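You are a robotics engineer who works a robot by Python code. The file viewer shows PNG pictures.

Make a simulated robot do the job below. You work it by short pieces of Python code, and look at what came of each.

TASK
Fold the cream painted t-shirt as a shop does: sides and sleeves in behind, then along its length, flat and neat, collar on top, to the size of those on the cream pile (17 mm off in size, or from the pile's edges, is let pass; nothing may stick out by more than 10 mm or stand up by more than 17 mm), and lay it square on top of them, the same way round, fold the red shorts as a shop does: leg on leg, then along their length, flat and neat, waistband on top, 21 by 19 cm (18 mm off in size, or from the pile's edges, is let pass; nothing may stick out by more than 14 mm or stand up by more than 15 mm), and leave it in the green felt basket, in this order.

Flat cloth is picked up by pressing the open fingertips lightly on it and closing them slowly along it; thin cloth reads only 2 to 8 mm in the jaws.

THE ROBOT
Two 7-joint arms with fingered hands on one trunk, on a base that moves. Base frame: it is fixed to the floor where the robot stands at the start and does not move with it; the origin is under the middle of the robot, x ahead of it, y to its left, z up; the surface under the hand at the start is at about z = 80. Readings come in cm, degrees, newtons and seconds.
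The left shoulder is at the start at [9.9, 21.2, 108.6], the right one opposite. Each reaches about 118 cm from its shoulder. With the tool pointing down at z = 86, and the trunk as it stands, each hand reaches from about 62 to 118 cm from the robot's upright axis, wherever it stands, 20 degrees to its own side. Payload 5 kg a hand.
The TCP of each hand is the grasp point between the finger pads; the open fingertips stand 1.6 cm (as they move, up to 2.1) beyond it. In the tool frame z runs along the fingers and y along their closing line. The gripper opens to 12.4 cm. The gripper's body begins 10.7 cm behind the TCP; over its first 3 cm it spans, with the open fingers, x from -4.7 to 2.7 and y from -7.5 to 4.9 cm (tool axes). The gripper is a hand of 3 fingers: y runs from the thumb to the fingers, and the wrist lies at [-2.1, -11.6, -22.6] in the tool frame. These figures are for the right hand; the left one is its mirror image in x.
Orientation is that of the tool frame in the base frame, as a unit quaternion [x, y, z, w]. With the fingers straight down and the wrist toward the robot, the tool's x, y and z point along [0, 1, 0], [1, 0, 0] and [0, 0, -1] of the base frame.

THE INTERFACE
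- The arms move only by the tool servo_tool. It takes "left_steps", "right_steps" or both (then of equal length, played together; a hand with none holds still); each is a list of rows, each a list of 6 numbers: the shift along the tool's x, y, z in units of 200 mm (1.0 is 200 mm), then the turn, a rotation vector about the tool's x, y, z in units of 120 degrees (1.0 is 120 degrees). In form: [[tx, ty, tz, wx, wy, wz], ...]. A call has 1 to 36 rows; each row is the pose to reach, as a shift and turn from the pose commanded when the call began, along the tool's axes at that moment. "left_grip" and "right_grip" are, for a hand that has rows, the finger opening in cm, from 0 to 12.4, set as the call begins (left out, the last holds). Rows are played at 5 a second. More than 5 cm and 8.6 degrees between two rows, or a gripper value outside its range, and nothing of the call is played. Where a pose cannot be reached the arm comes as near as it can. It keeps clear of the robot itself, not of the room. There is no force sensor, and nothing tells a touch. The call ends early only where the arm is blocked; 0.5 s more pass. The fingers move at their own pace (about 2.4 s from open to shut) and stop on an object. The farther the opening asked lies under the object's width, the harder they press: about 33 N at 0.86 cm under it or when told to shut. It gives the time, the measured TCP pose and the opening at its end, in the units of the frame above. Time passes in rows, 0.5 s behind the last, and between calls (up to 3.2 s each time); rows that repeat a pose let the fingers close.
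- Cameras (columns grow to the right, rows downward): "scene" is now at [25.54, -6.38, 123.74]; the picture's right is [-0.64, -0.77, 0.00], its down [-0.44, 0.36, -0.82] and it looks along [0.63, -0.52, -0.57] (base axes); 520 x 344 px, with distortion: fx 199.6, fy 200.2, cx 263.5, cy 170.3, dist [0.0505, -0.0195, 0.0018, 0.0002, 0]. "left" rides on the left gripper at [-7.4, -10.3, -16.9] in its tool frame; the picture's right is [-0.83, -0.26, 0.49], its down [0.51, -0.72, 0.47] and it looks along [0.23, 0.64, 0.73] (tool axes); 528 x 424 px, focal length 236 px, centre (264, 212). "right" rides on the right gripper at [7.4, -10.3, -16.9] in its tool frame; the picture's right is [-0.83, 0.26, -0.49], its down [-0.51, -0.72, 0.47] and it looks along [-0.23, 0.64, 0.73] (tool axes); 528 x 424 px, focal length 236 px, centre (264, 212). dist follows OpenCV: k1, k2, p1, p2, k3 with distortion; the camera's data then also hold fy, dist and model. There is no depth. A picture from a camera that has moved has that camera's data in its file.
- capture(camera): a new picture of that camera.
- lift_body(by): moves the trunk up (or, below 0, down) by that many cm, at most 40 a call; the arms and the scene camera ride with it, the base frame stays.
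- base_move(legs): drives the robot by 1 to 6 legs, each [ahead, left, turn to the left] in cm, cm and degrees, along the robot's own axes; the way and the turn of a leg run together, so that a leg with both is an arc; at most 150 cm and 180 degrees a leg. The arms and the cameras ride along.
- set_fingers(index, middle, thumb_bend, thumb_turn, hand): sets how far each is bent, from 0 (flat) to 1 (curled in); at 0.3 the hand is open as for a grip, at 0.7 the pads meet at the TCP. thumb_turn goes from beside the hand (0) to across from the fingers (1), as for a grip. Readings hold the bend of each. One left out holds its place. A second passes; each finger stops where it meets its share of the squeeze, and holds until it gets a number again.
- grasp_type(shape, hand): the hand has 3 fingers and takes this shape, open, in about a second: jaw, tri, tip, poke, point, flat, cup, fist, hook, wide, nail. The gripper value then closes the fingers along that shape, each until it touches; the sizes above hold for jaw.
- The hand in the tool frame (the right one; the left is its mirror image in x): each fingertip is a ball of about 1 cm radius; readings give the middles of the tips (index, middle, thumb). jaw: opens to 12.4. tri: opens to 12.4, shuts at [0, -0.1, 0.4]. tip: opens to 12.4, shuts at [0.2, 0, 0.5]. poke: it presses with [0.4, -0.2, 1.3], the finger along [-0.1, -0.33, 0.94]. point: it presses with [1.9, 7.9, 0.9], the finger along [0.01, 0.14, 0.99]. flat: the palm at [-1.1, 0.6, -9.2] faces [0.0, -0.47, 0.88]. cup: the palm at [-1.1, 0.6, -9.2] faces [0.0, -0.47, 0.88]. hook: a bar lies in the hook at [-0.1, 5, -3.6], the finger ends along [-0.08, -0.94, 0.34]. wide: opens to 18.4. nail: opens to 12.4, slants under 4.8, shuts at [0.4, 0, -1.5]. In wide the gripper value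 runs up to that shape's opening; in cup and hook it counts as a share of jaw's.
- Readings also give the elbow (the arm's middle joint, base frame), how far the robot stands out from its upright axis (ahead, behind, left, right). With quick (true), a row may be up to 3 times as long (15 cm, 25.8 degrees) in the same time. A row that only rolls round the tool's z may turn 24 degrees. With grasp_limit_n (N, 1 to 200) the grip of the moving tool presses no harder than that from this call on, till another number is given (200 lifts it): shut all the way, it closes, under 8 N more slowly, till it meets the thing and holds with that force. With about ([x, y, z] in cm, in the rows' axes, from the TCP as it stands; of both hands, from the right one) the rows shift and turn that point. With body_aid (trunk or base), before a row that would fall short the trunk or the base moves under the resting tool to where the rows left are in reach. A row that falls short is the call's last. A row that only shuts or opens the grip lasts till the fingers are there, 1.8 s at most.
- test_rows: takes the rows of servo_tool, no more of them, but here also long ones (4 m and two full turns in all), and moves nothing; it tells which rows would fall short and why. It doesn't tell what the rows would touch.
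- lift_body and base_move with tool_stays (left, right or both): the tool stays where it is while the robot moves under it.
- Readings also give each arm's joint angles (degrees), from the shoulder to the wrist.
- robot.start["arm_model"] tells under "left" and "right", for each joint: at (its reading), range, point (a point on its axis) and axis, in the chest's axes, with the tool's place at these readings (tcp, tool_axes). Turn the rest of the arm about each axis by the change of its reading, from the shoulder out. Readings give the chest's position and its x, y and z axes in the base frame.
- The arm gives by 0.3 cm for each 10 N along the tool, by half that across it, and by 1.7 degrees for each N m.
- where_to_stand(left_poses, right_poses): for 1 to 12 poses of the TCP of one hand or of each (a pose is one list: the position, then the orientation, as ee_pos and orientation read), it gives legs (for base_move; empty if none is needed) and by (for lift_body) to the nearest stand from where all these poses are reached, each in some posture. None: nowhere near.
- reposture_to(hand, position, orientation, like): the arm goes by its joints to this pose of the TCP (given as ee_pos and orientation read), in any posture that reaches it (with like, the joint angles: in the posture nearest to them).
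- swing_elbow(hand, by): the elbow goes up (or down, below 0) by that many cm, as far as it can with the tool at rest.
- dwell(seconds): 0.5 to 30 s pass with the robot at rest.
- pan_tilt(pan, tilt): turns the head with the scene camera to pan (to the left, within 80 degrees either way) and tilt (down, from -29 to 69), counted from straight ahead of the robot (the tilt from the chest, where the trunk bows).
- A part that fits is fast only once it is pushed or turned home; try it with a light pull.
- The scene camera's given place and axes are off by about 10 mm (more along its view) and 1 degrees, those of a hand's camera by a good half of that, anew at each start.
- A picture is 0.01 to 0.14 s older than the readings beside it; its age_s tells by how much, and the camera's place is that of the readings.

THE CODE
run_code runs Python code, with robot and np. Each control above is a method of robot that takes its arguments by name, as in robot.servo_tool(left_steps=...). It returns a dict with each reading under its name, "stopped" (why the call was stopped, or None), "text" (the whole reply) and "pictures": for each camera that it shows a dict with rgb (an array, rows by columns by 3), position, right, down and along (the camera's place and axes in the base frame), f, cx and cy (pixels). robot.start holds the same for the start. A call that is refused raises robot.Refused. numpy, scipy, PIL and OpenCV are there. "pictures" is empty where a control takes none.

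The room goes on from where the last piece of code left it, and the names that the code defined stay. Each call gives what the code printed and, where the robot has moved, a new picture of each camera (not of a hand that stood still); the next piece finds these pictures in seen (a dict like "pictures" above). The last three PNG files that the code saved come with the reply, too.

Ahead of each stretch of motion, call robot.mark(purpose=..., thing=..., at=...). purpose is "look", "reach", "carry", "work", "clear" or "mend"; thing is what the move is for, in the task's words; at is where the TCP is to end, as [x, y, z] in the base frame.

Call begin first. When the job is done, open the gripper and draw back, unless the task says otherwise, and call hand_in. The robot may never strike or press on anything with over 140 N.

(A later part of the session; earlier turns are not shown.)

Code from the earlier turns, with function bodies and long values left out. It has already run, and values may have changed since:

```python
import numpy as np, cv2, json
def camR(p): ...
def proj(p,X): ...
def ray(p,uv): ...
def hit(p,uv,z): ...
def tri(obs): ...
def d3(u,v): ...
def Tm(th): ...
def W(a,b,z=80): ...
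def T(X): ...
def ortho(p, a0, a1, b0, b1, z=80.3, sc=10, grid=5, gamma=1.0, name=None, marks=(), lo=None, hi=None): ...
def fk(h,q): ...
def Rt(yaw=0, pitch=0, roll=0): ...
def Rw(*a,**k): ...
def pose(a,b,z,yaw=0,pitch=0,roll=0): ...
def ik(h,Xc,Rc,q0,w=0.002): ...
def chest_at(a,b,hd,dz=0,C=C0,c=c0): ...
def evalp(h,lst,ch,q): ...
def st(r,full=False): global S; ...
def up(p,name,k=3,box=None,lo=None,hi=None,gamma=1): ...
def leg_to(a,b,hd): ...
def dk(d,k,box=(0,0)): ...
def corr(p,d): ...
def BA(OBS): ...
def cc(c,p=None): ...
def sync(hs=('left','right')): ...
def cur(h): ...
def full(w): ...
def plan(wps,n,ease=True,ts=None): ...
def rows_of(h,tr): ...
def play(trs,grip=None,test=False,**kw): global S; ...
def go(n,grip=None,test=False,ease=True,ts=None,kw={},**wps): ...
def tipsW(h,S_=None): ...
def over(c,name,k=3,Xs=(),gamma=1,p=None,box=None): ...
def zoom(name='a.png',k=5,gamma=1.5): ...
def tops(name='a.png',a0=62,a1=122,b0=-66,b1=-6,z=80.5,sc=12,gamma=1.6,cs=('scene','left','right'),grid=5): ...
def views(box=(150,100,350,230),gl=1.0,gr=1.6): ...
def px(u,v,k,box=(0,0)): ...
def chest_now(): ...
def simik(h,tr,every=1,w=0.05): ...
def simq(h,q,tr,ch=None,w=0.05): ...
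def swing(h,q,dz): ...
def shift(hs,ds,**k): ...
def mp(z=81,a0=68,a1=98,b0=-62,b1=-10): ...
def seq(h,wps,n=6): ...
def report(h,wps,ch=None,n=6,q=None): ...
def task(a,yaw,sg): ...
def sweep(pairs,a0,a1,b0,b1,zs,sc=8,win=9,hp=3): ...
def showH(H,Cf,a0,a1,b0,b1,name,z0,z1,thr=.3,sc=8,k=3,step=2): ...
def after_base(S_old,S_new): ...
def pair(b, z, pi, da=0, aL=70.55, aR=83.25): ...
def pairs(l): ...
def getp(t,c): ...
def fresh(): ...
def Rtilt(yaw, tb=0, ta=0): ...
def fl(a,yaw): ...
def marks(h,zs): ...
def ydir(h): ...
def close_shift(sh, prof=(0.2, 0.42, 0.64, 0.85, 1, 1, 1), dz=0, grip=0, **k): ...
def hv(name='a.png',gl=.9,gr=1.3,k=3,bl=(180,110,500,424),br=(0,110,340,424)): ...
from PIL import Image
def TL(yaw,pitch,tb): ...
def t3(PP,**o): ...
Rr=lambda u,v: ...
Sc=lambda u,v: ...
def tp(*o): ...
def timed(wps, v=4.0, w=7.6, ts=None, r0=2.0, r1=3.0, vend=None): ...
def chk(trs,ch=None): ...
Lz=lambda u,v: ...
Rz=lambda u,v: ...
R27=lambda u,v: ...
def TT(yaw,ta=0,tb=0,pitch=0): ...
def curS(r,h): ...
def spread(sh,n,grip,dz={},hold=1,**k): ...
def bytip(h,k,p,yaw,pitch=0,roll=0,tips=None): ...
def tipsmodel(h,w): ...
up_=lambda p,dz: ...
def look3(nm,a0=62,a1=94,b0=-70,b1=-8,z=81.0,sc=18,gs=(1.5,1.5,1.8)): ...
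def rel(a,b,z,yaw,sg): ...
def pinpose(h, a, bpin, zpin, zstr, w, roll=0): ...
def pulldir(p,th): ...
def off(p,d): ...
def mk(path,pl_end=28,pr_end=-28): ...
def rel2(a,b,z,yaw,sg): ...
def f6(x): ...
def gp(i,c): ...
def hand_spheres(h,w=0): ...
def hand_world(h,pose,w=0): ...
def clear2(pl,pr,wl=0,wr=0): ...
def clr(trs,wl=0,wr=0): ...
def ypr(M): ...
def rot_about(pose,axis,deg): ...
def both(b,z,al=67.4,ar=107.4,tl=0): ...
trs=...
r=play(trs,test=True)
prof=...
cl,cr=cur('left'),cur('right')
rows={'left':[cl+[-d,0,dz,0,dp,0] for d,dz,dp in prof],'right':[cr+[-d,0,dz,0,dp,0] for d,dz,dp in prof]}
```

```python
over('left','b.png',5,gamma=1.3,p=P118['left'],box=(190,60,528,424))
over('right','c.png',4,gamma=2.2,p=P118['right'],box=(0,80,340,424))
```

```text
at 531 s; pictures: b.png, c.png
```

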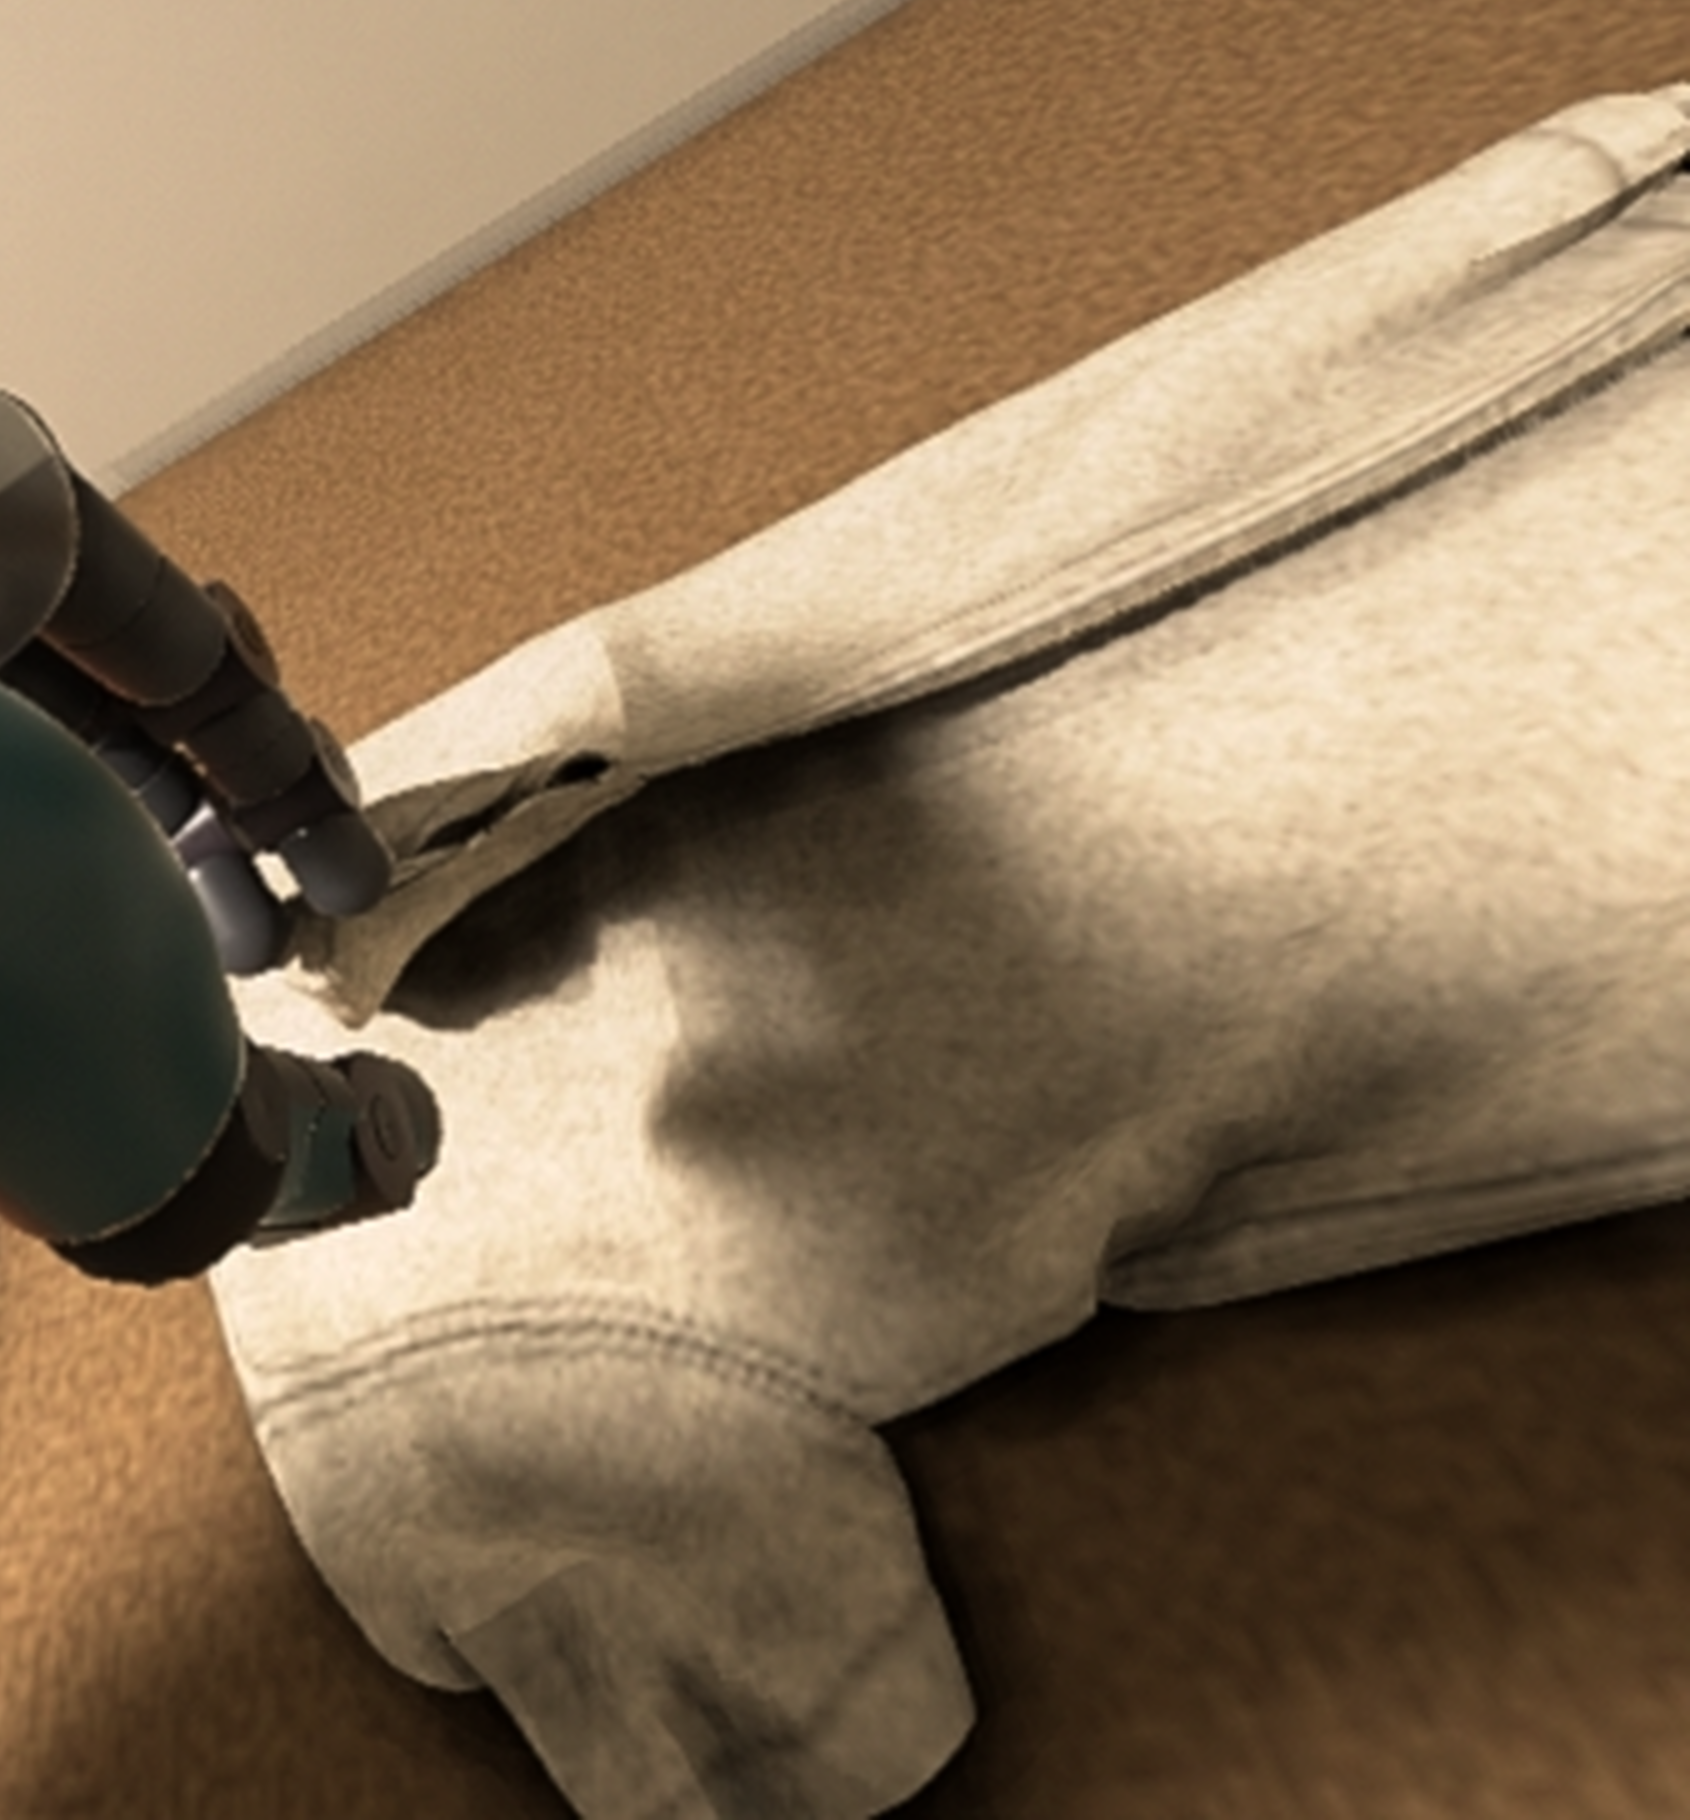

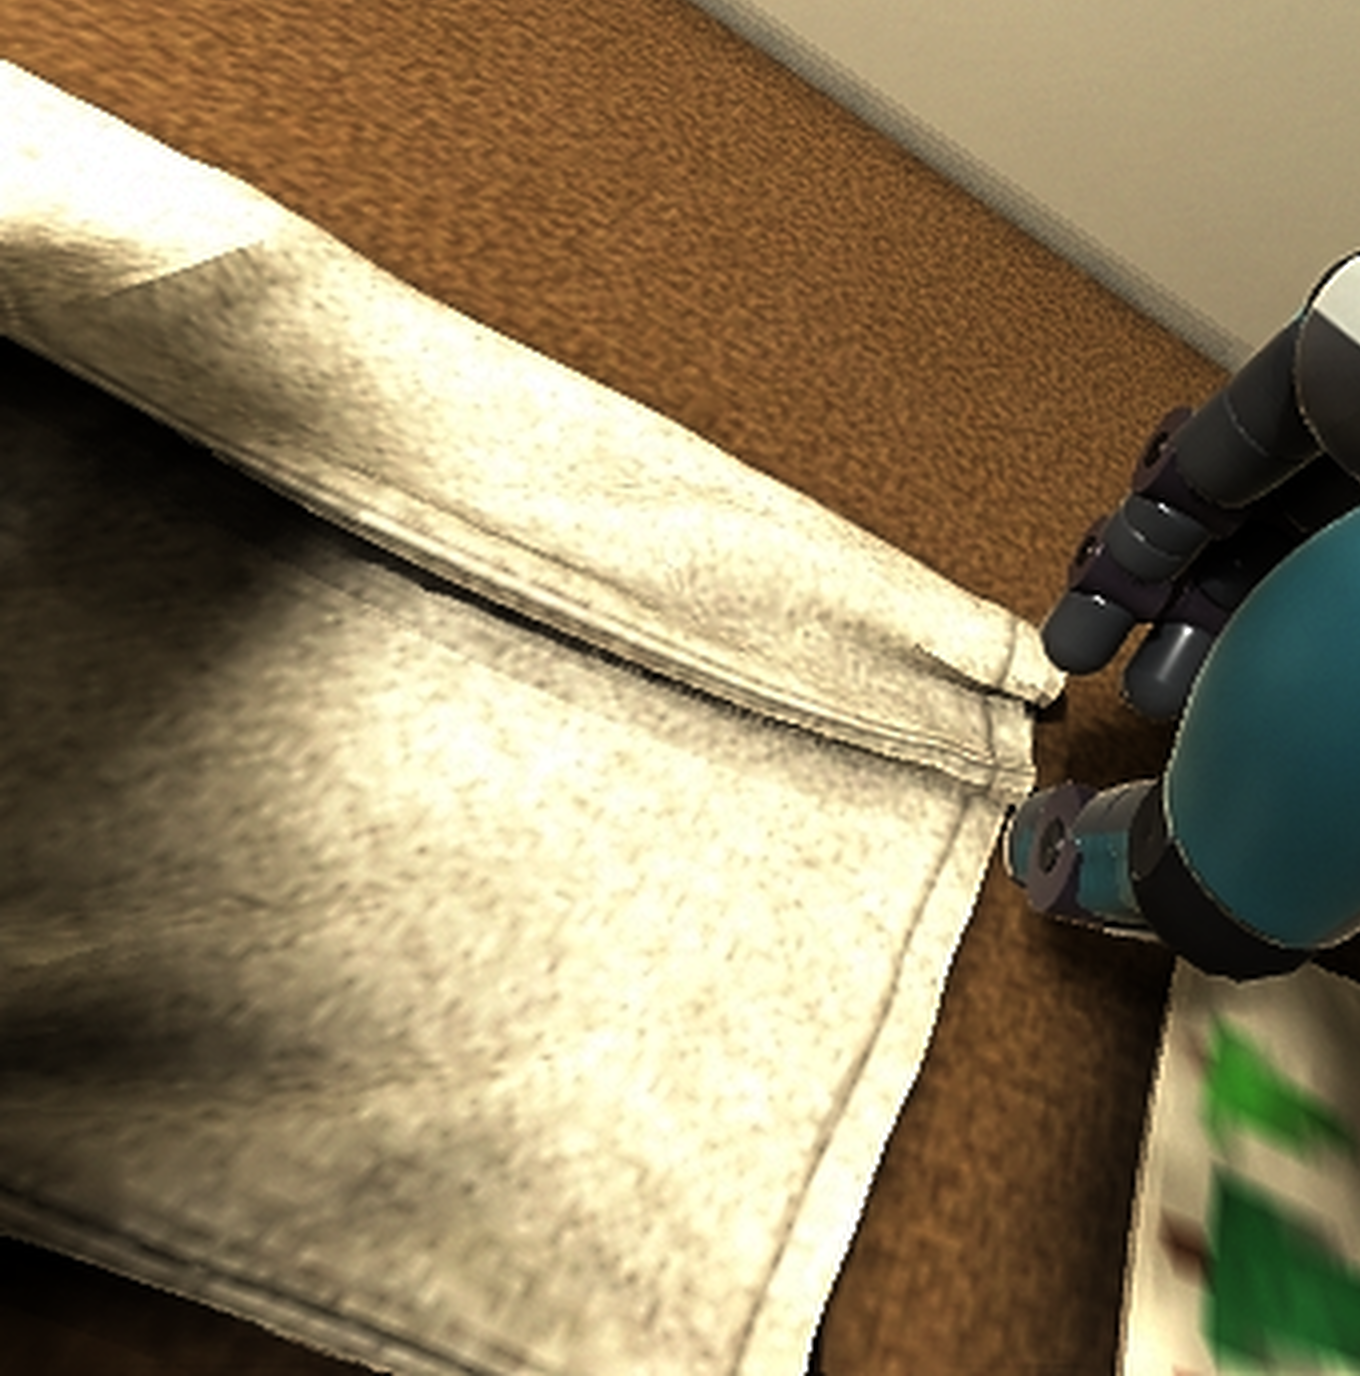

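```python
robot.mark(purpose='work',thing='cream t-shirt: smooth the far fold outward',at=[float(x) for x in W(88,-17.5,81.5)])
trs=timed({'left':[(83.5,-19,88.5,-8,4,0),(86,-17.3,85.6,-15,2,0)],'right':[(85.7,-48.5,88,0,4,0),(86.3,-47,85,0,2,0)]},v=2.6,vend=1.2)
chk(trs); play(trs)
look3('P119',70,100,-58,-8,z=81,sc=17)
```

```text
left 8 rows; maxstep 7.0 |q6|min 64.0 err 0.1 marg 22.0 end [ 73.  44. -64. 106.  36. -64.  45.] elb [ 46.  22. 106.]
right 8 rows; maxstep 2.0 |q6|min 69.0 err 0.0 marg 29.0 end [ 70.  45. -61. 107.  29. -72.  57.] elb [ 45. -83. 105.]
t 533.7 stopped None wall 21s ["left joints allow a turn about the tool's z of", "right joints allow a turn about the tool's z of"]
  left [ 85.97 -17.33  85.66] err [-0.03 -0.03  0.06] rot [-0.3  0.2 -0.1] w 3.01 tipz [85.23 85.3  85.27] tips [[-0.83, 2.36, 0.52], [1.49, 2.38, 0.46], [0.01, -2.62, 0.29]] elb [ 46.  22. 107.] q [ 73.  44. -64. 107.  36. -64.  45.]
  right [ 86.35 -47.14  85.13] err [ 0.05 -0.14  0.13] rot [-0.2  0.   0.3] w 2.66 tipz [84.67 84.72 84.6 ] tips [[0.8, 2.36, 0.55], [-1.53, 2.42, 0.5], [-0.02, -2.52, 0.43]] elb [ 45. -83. 105.] q [ 70.  45. -61. 107.  29. -72.  58.]
at 534 s; pictures: scene, right, left, a.png
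```

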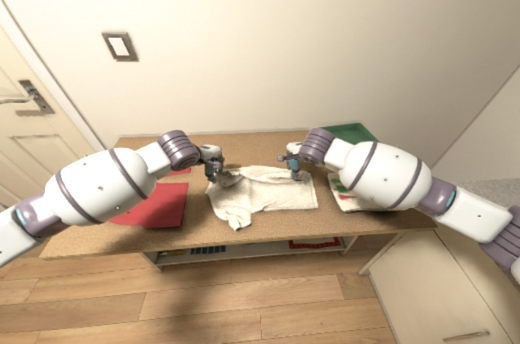

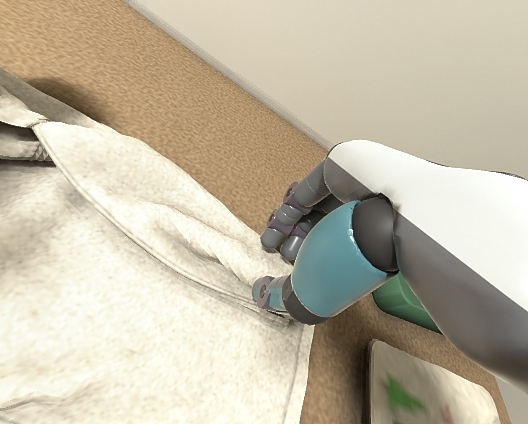

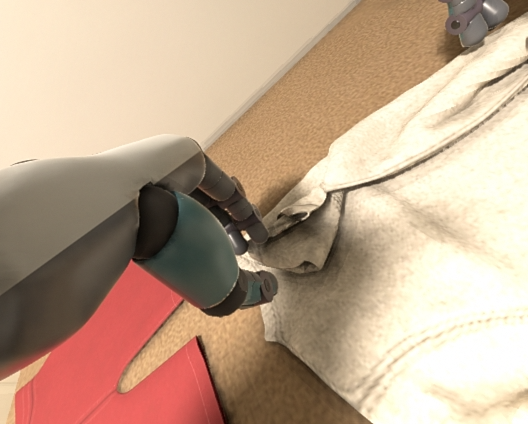

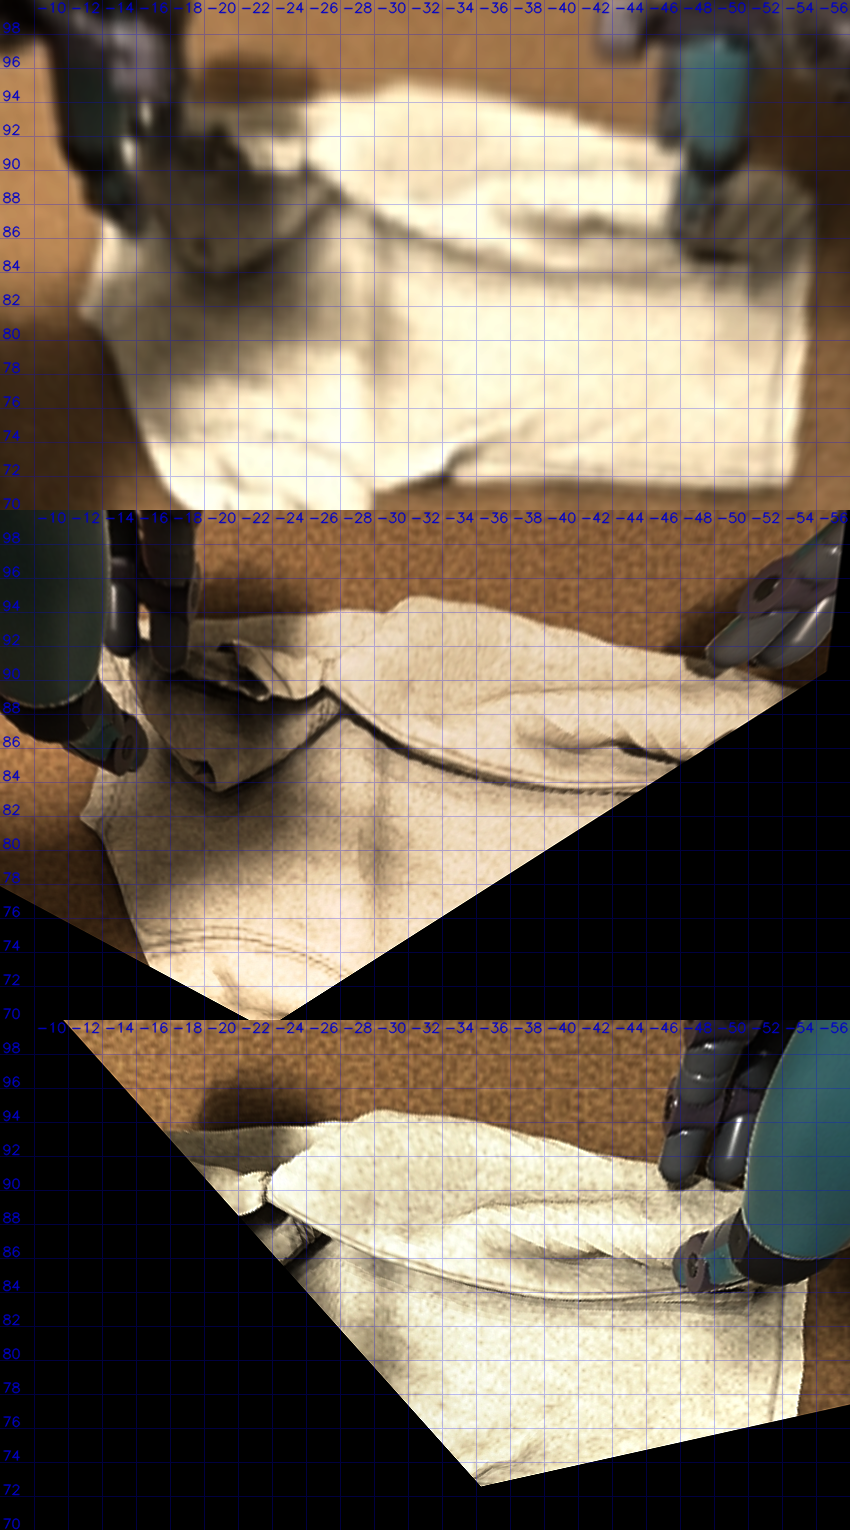

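```python
over('left','b.png',6,gamma=1.5,p=P119['left'],box=(230,20,528,330))
over('right','c.png',5,gamma=2.4,p=P119['right'],box=(0,60,340,380))
```

```text
at 534 s; pictures: b.png, c.png
```

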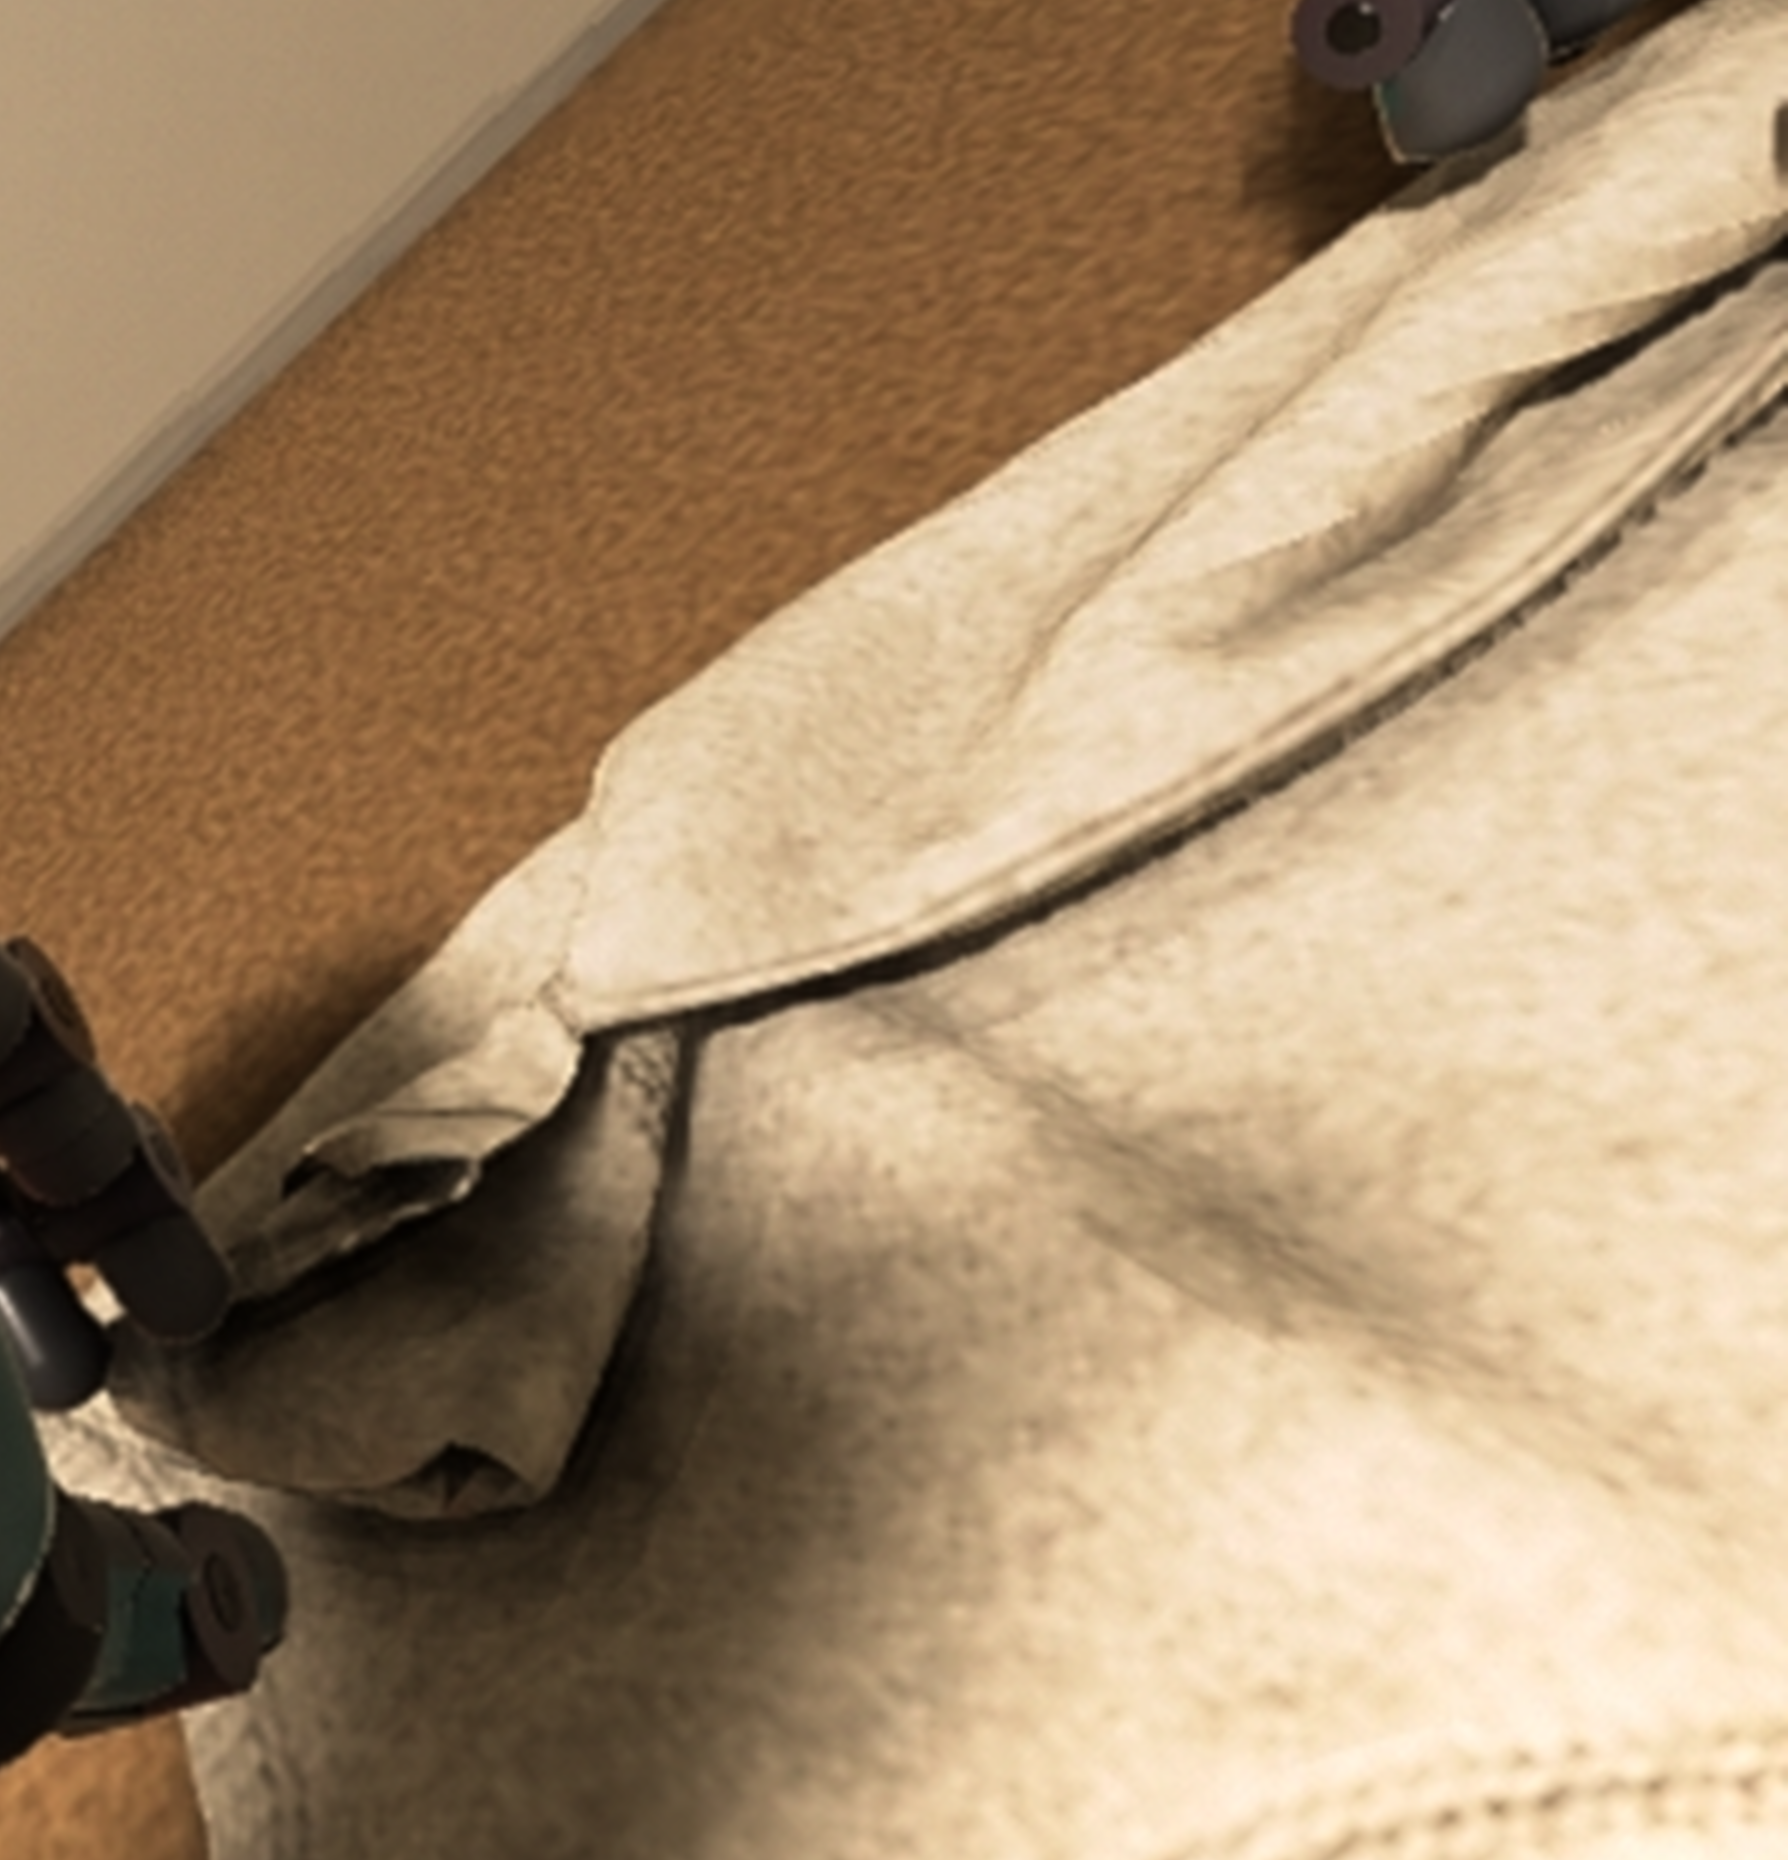

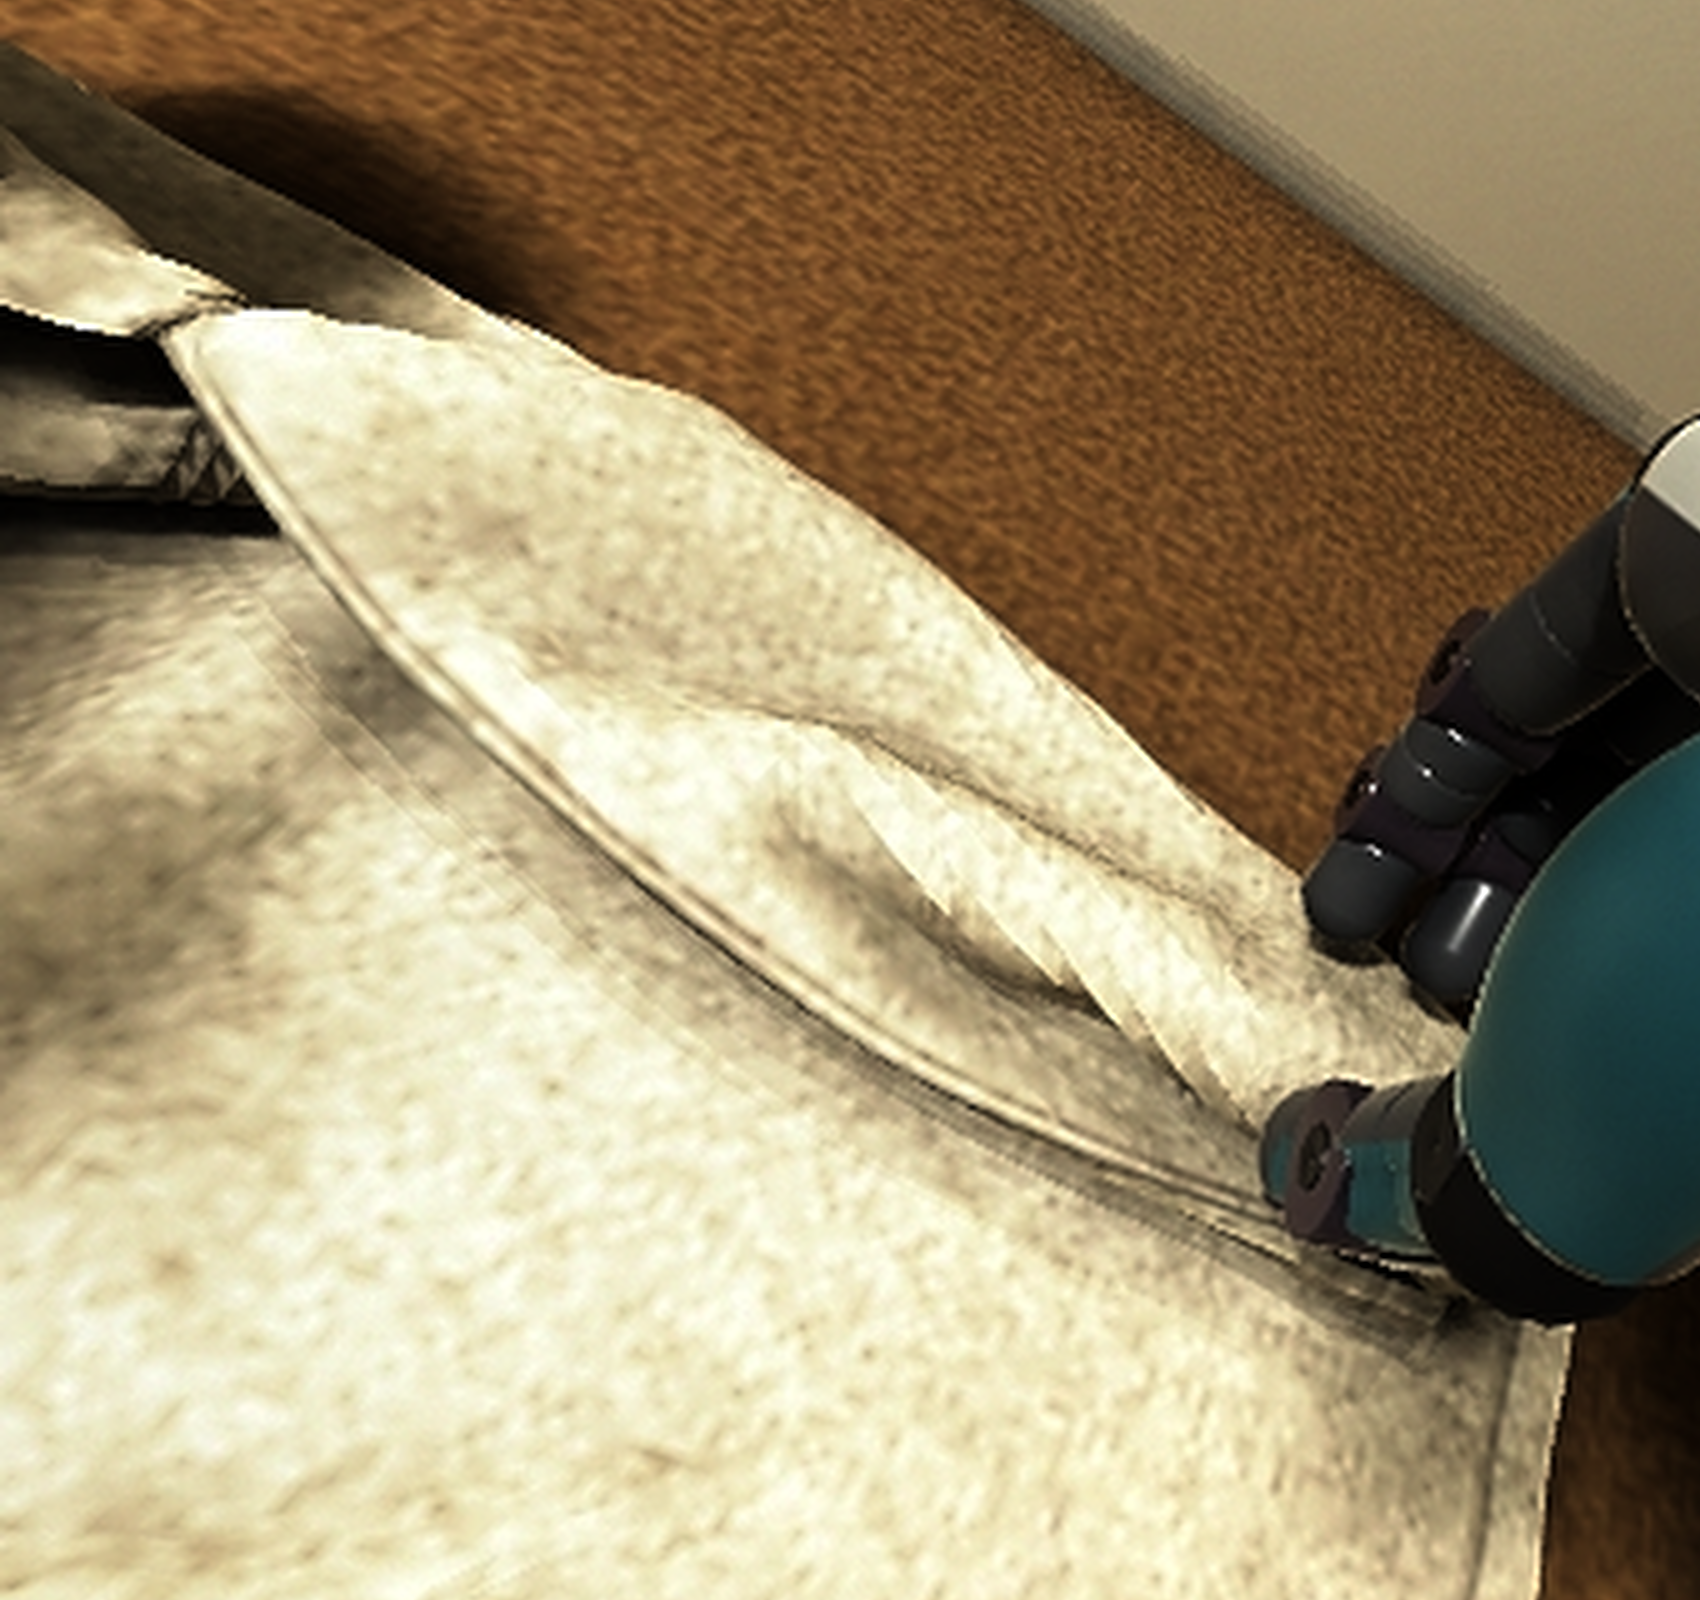

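```python
r=robot.dwell(seconds=1.0); print(r['t'])
look3('P120',70,100,-58,-8,z=81,sc=17)
a=np.hstack([over(c,None,2,gamma=g,p=P119[c],box=b) for c,g,b in (('left',1.5,(200,0,528,380)),('right',2.4,(0,40,340,420)))])
b=np.hstack([over(c,None,2,gamma=g,p=P120[c],box=b) for c,g,b in (('left',1.5,(200,0,528,380)),('right',2.4,(0,40,340,420)))])
Image.fromarray(np.vstack([a,b])).save('b.png')
```

```text
534.8
at 535 s; pictures: scene, a.png, b.png
```

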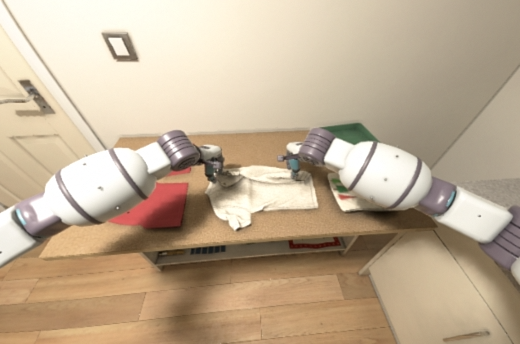

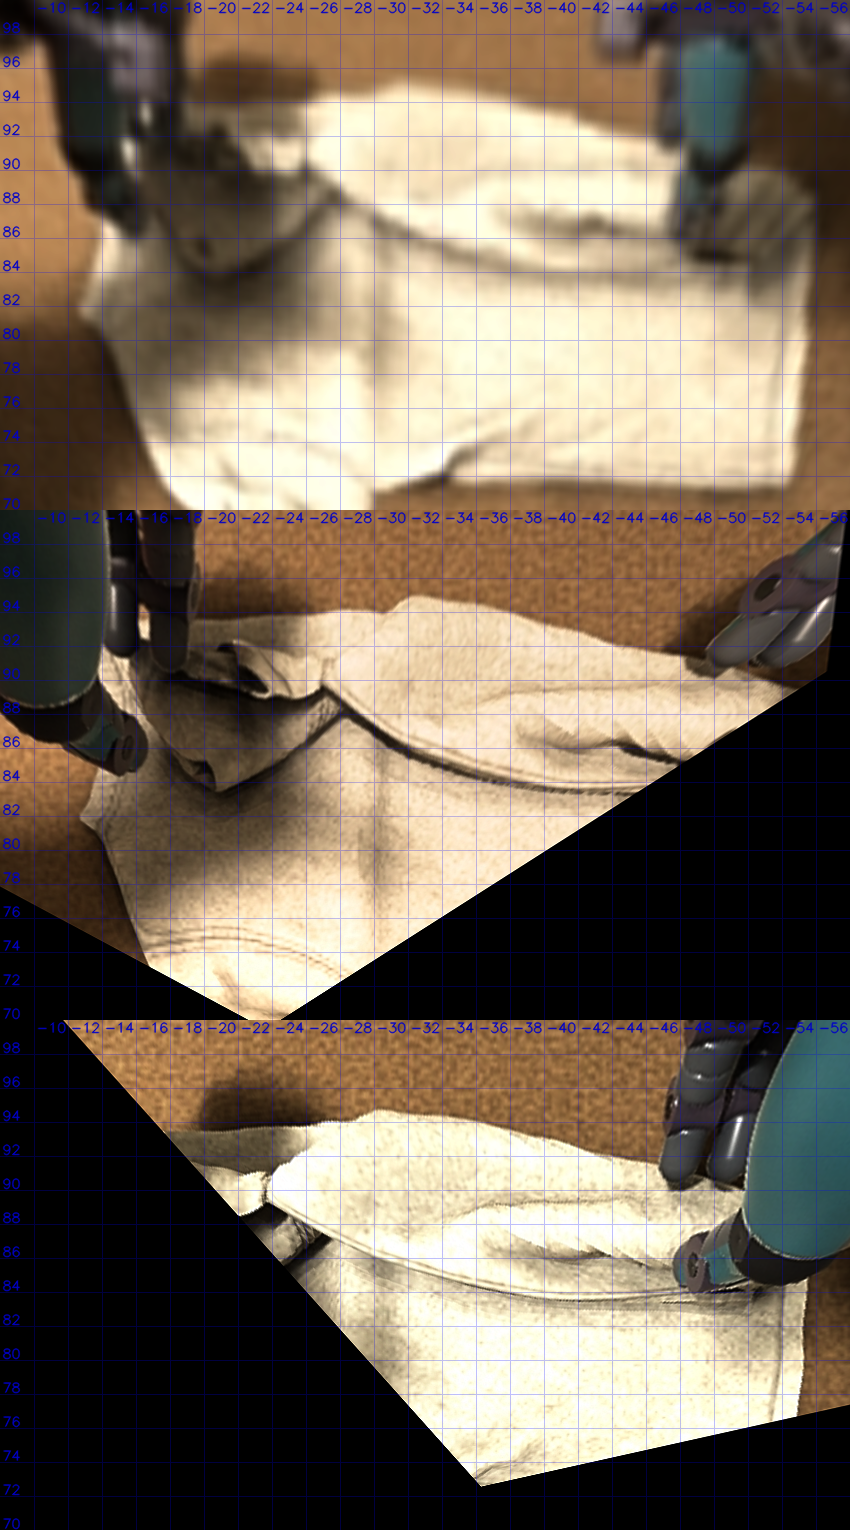

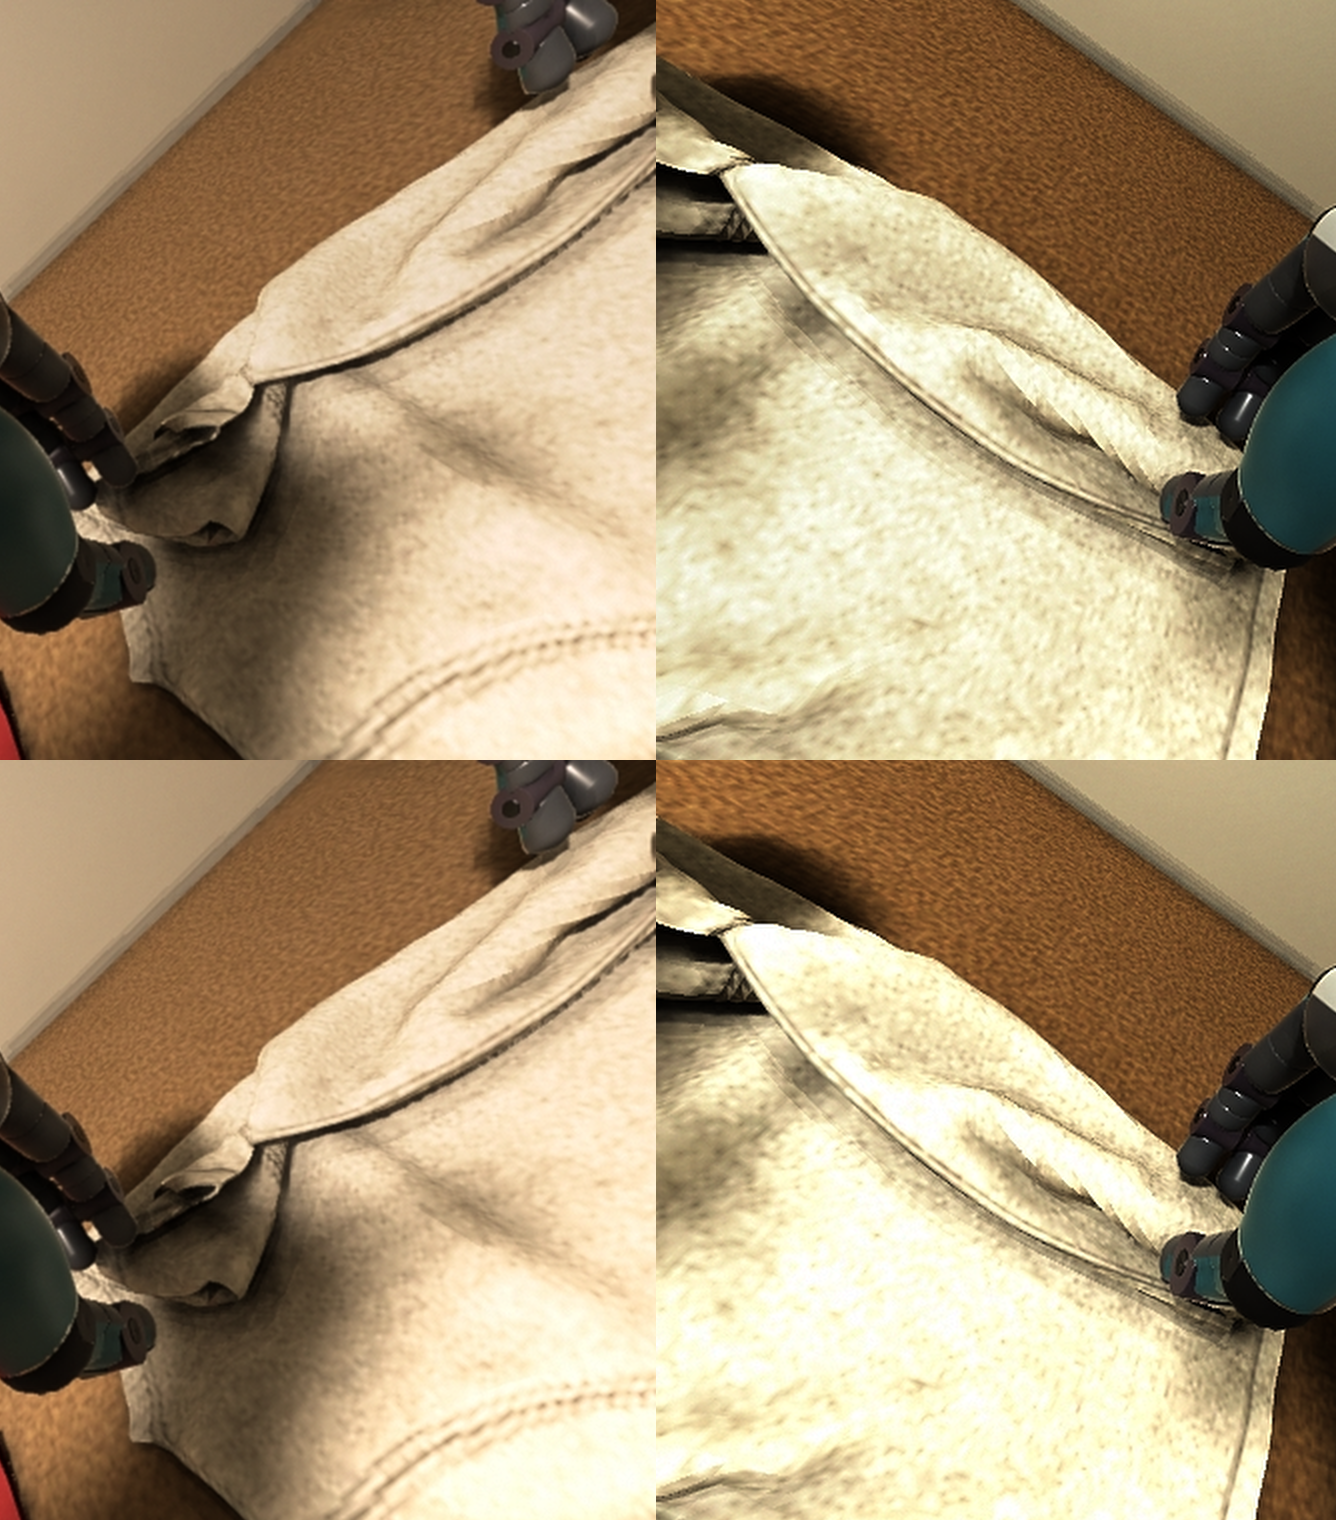

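```python
cams={c:cc(c,P120[c]) for c in ('scene','left','right')}
for c in cams: print(c,T(np.array(cams[c]['position'])).round(1))
bl=(230,20); br=(0,60)
print('armpit',tp((P119,'left',px(583,1035,6,bl)),(P119,'right',px(165,340,5,br))))
print('seam low',tp((P119,'left',px(690,1030,6,bl)),(P119,'right',px(262,500,5,br))))
print('bump',tp((P119,'left',px(610,745,6,bl)),(P119,'right',px(690,395,5,br))))
print('ridge start',tp((P119,'left',px(1180,645,6,bl)),(P119,'right',px(775,815,5,br))))
zs=np.arange(80,86.01,.2)
H,Cf=sweep([cams['left'],cams['right']],78,98,-52,-18,zs,sc=10,win=9,hp=3)
showH(H,Cf,78,98,-52,-18,'b.png',80,85,thr=.45,sc=10,k=5,step=1)
ims=[ortho(cams[c],78,98,-34,-10,z=83.5,sc=36,grid=1,gamma=g) for c,g in (('left',1.1),('scene',1.2))]
Image.fromarray(np.hstack(ims)).save('c.png')
```

```text
scene [ 32.6 -30.6 142.9]
left [ 73.  -21.7 102.1]
right [ 75.4 -39.3 101.9]
armpit ([87.22, -26.19, 84.17], [[-0.4, -0.4], [-0.3, 0.6]])
seam low ([86.84, -27.73, 82.5], [[1.3, 1.0], [1.0, -1.8]])
bump ([92.49, -31.06, 83.31], [[-0.1, -0.2], [-0.1, 0.2]])
ridge start ([85.74, -36.8, 83.0], [[0.7, 0.4], [0.4, -0.8]])
at 535 s; pictures: b.png, c.png
```

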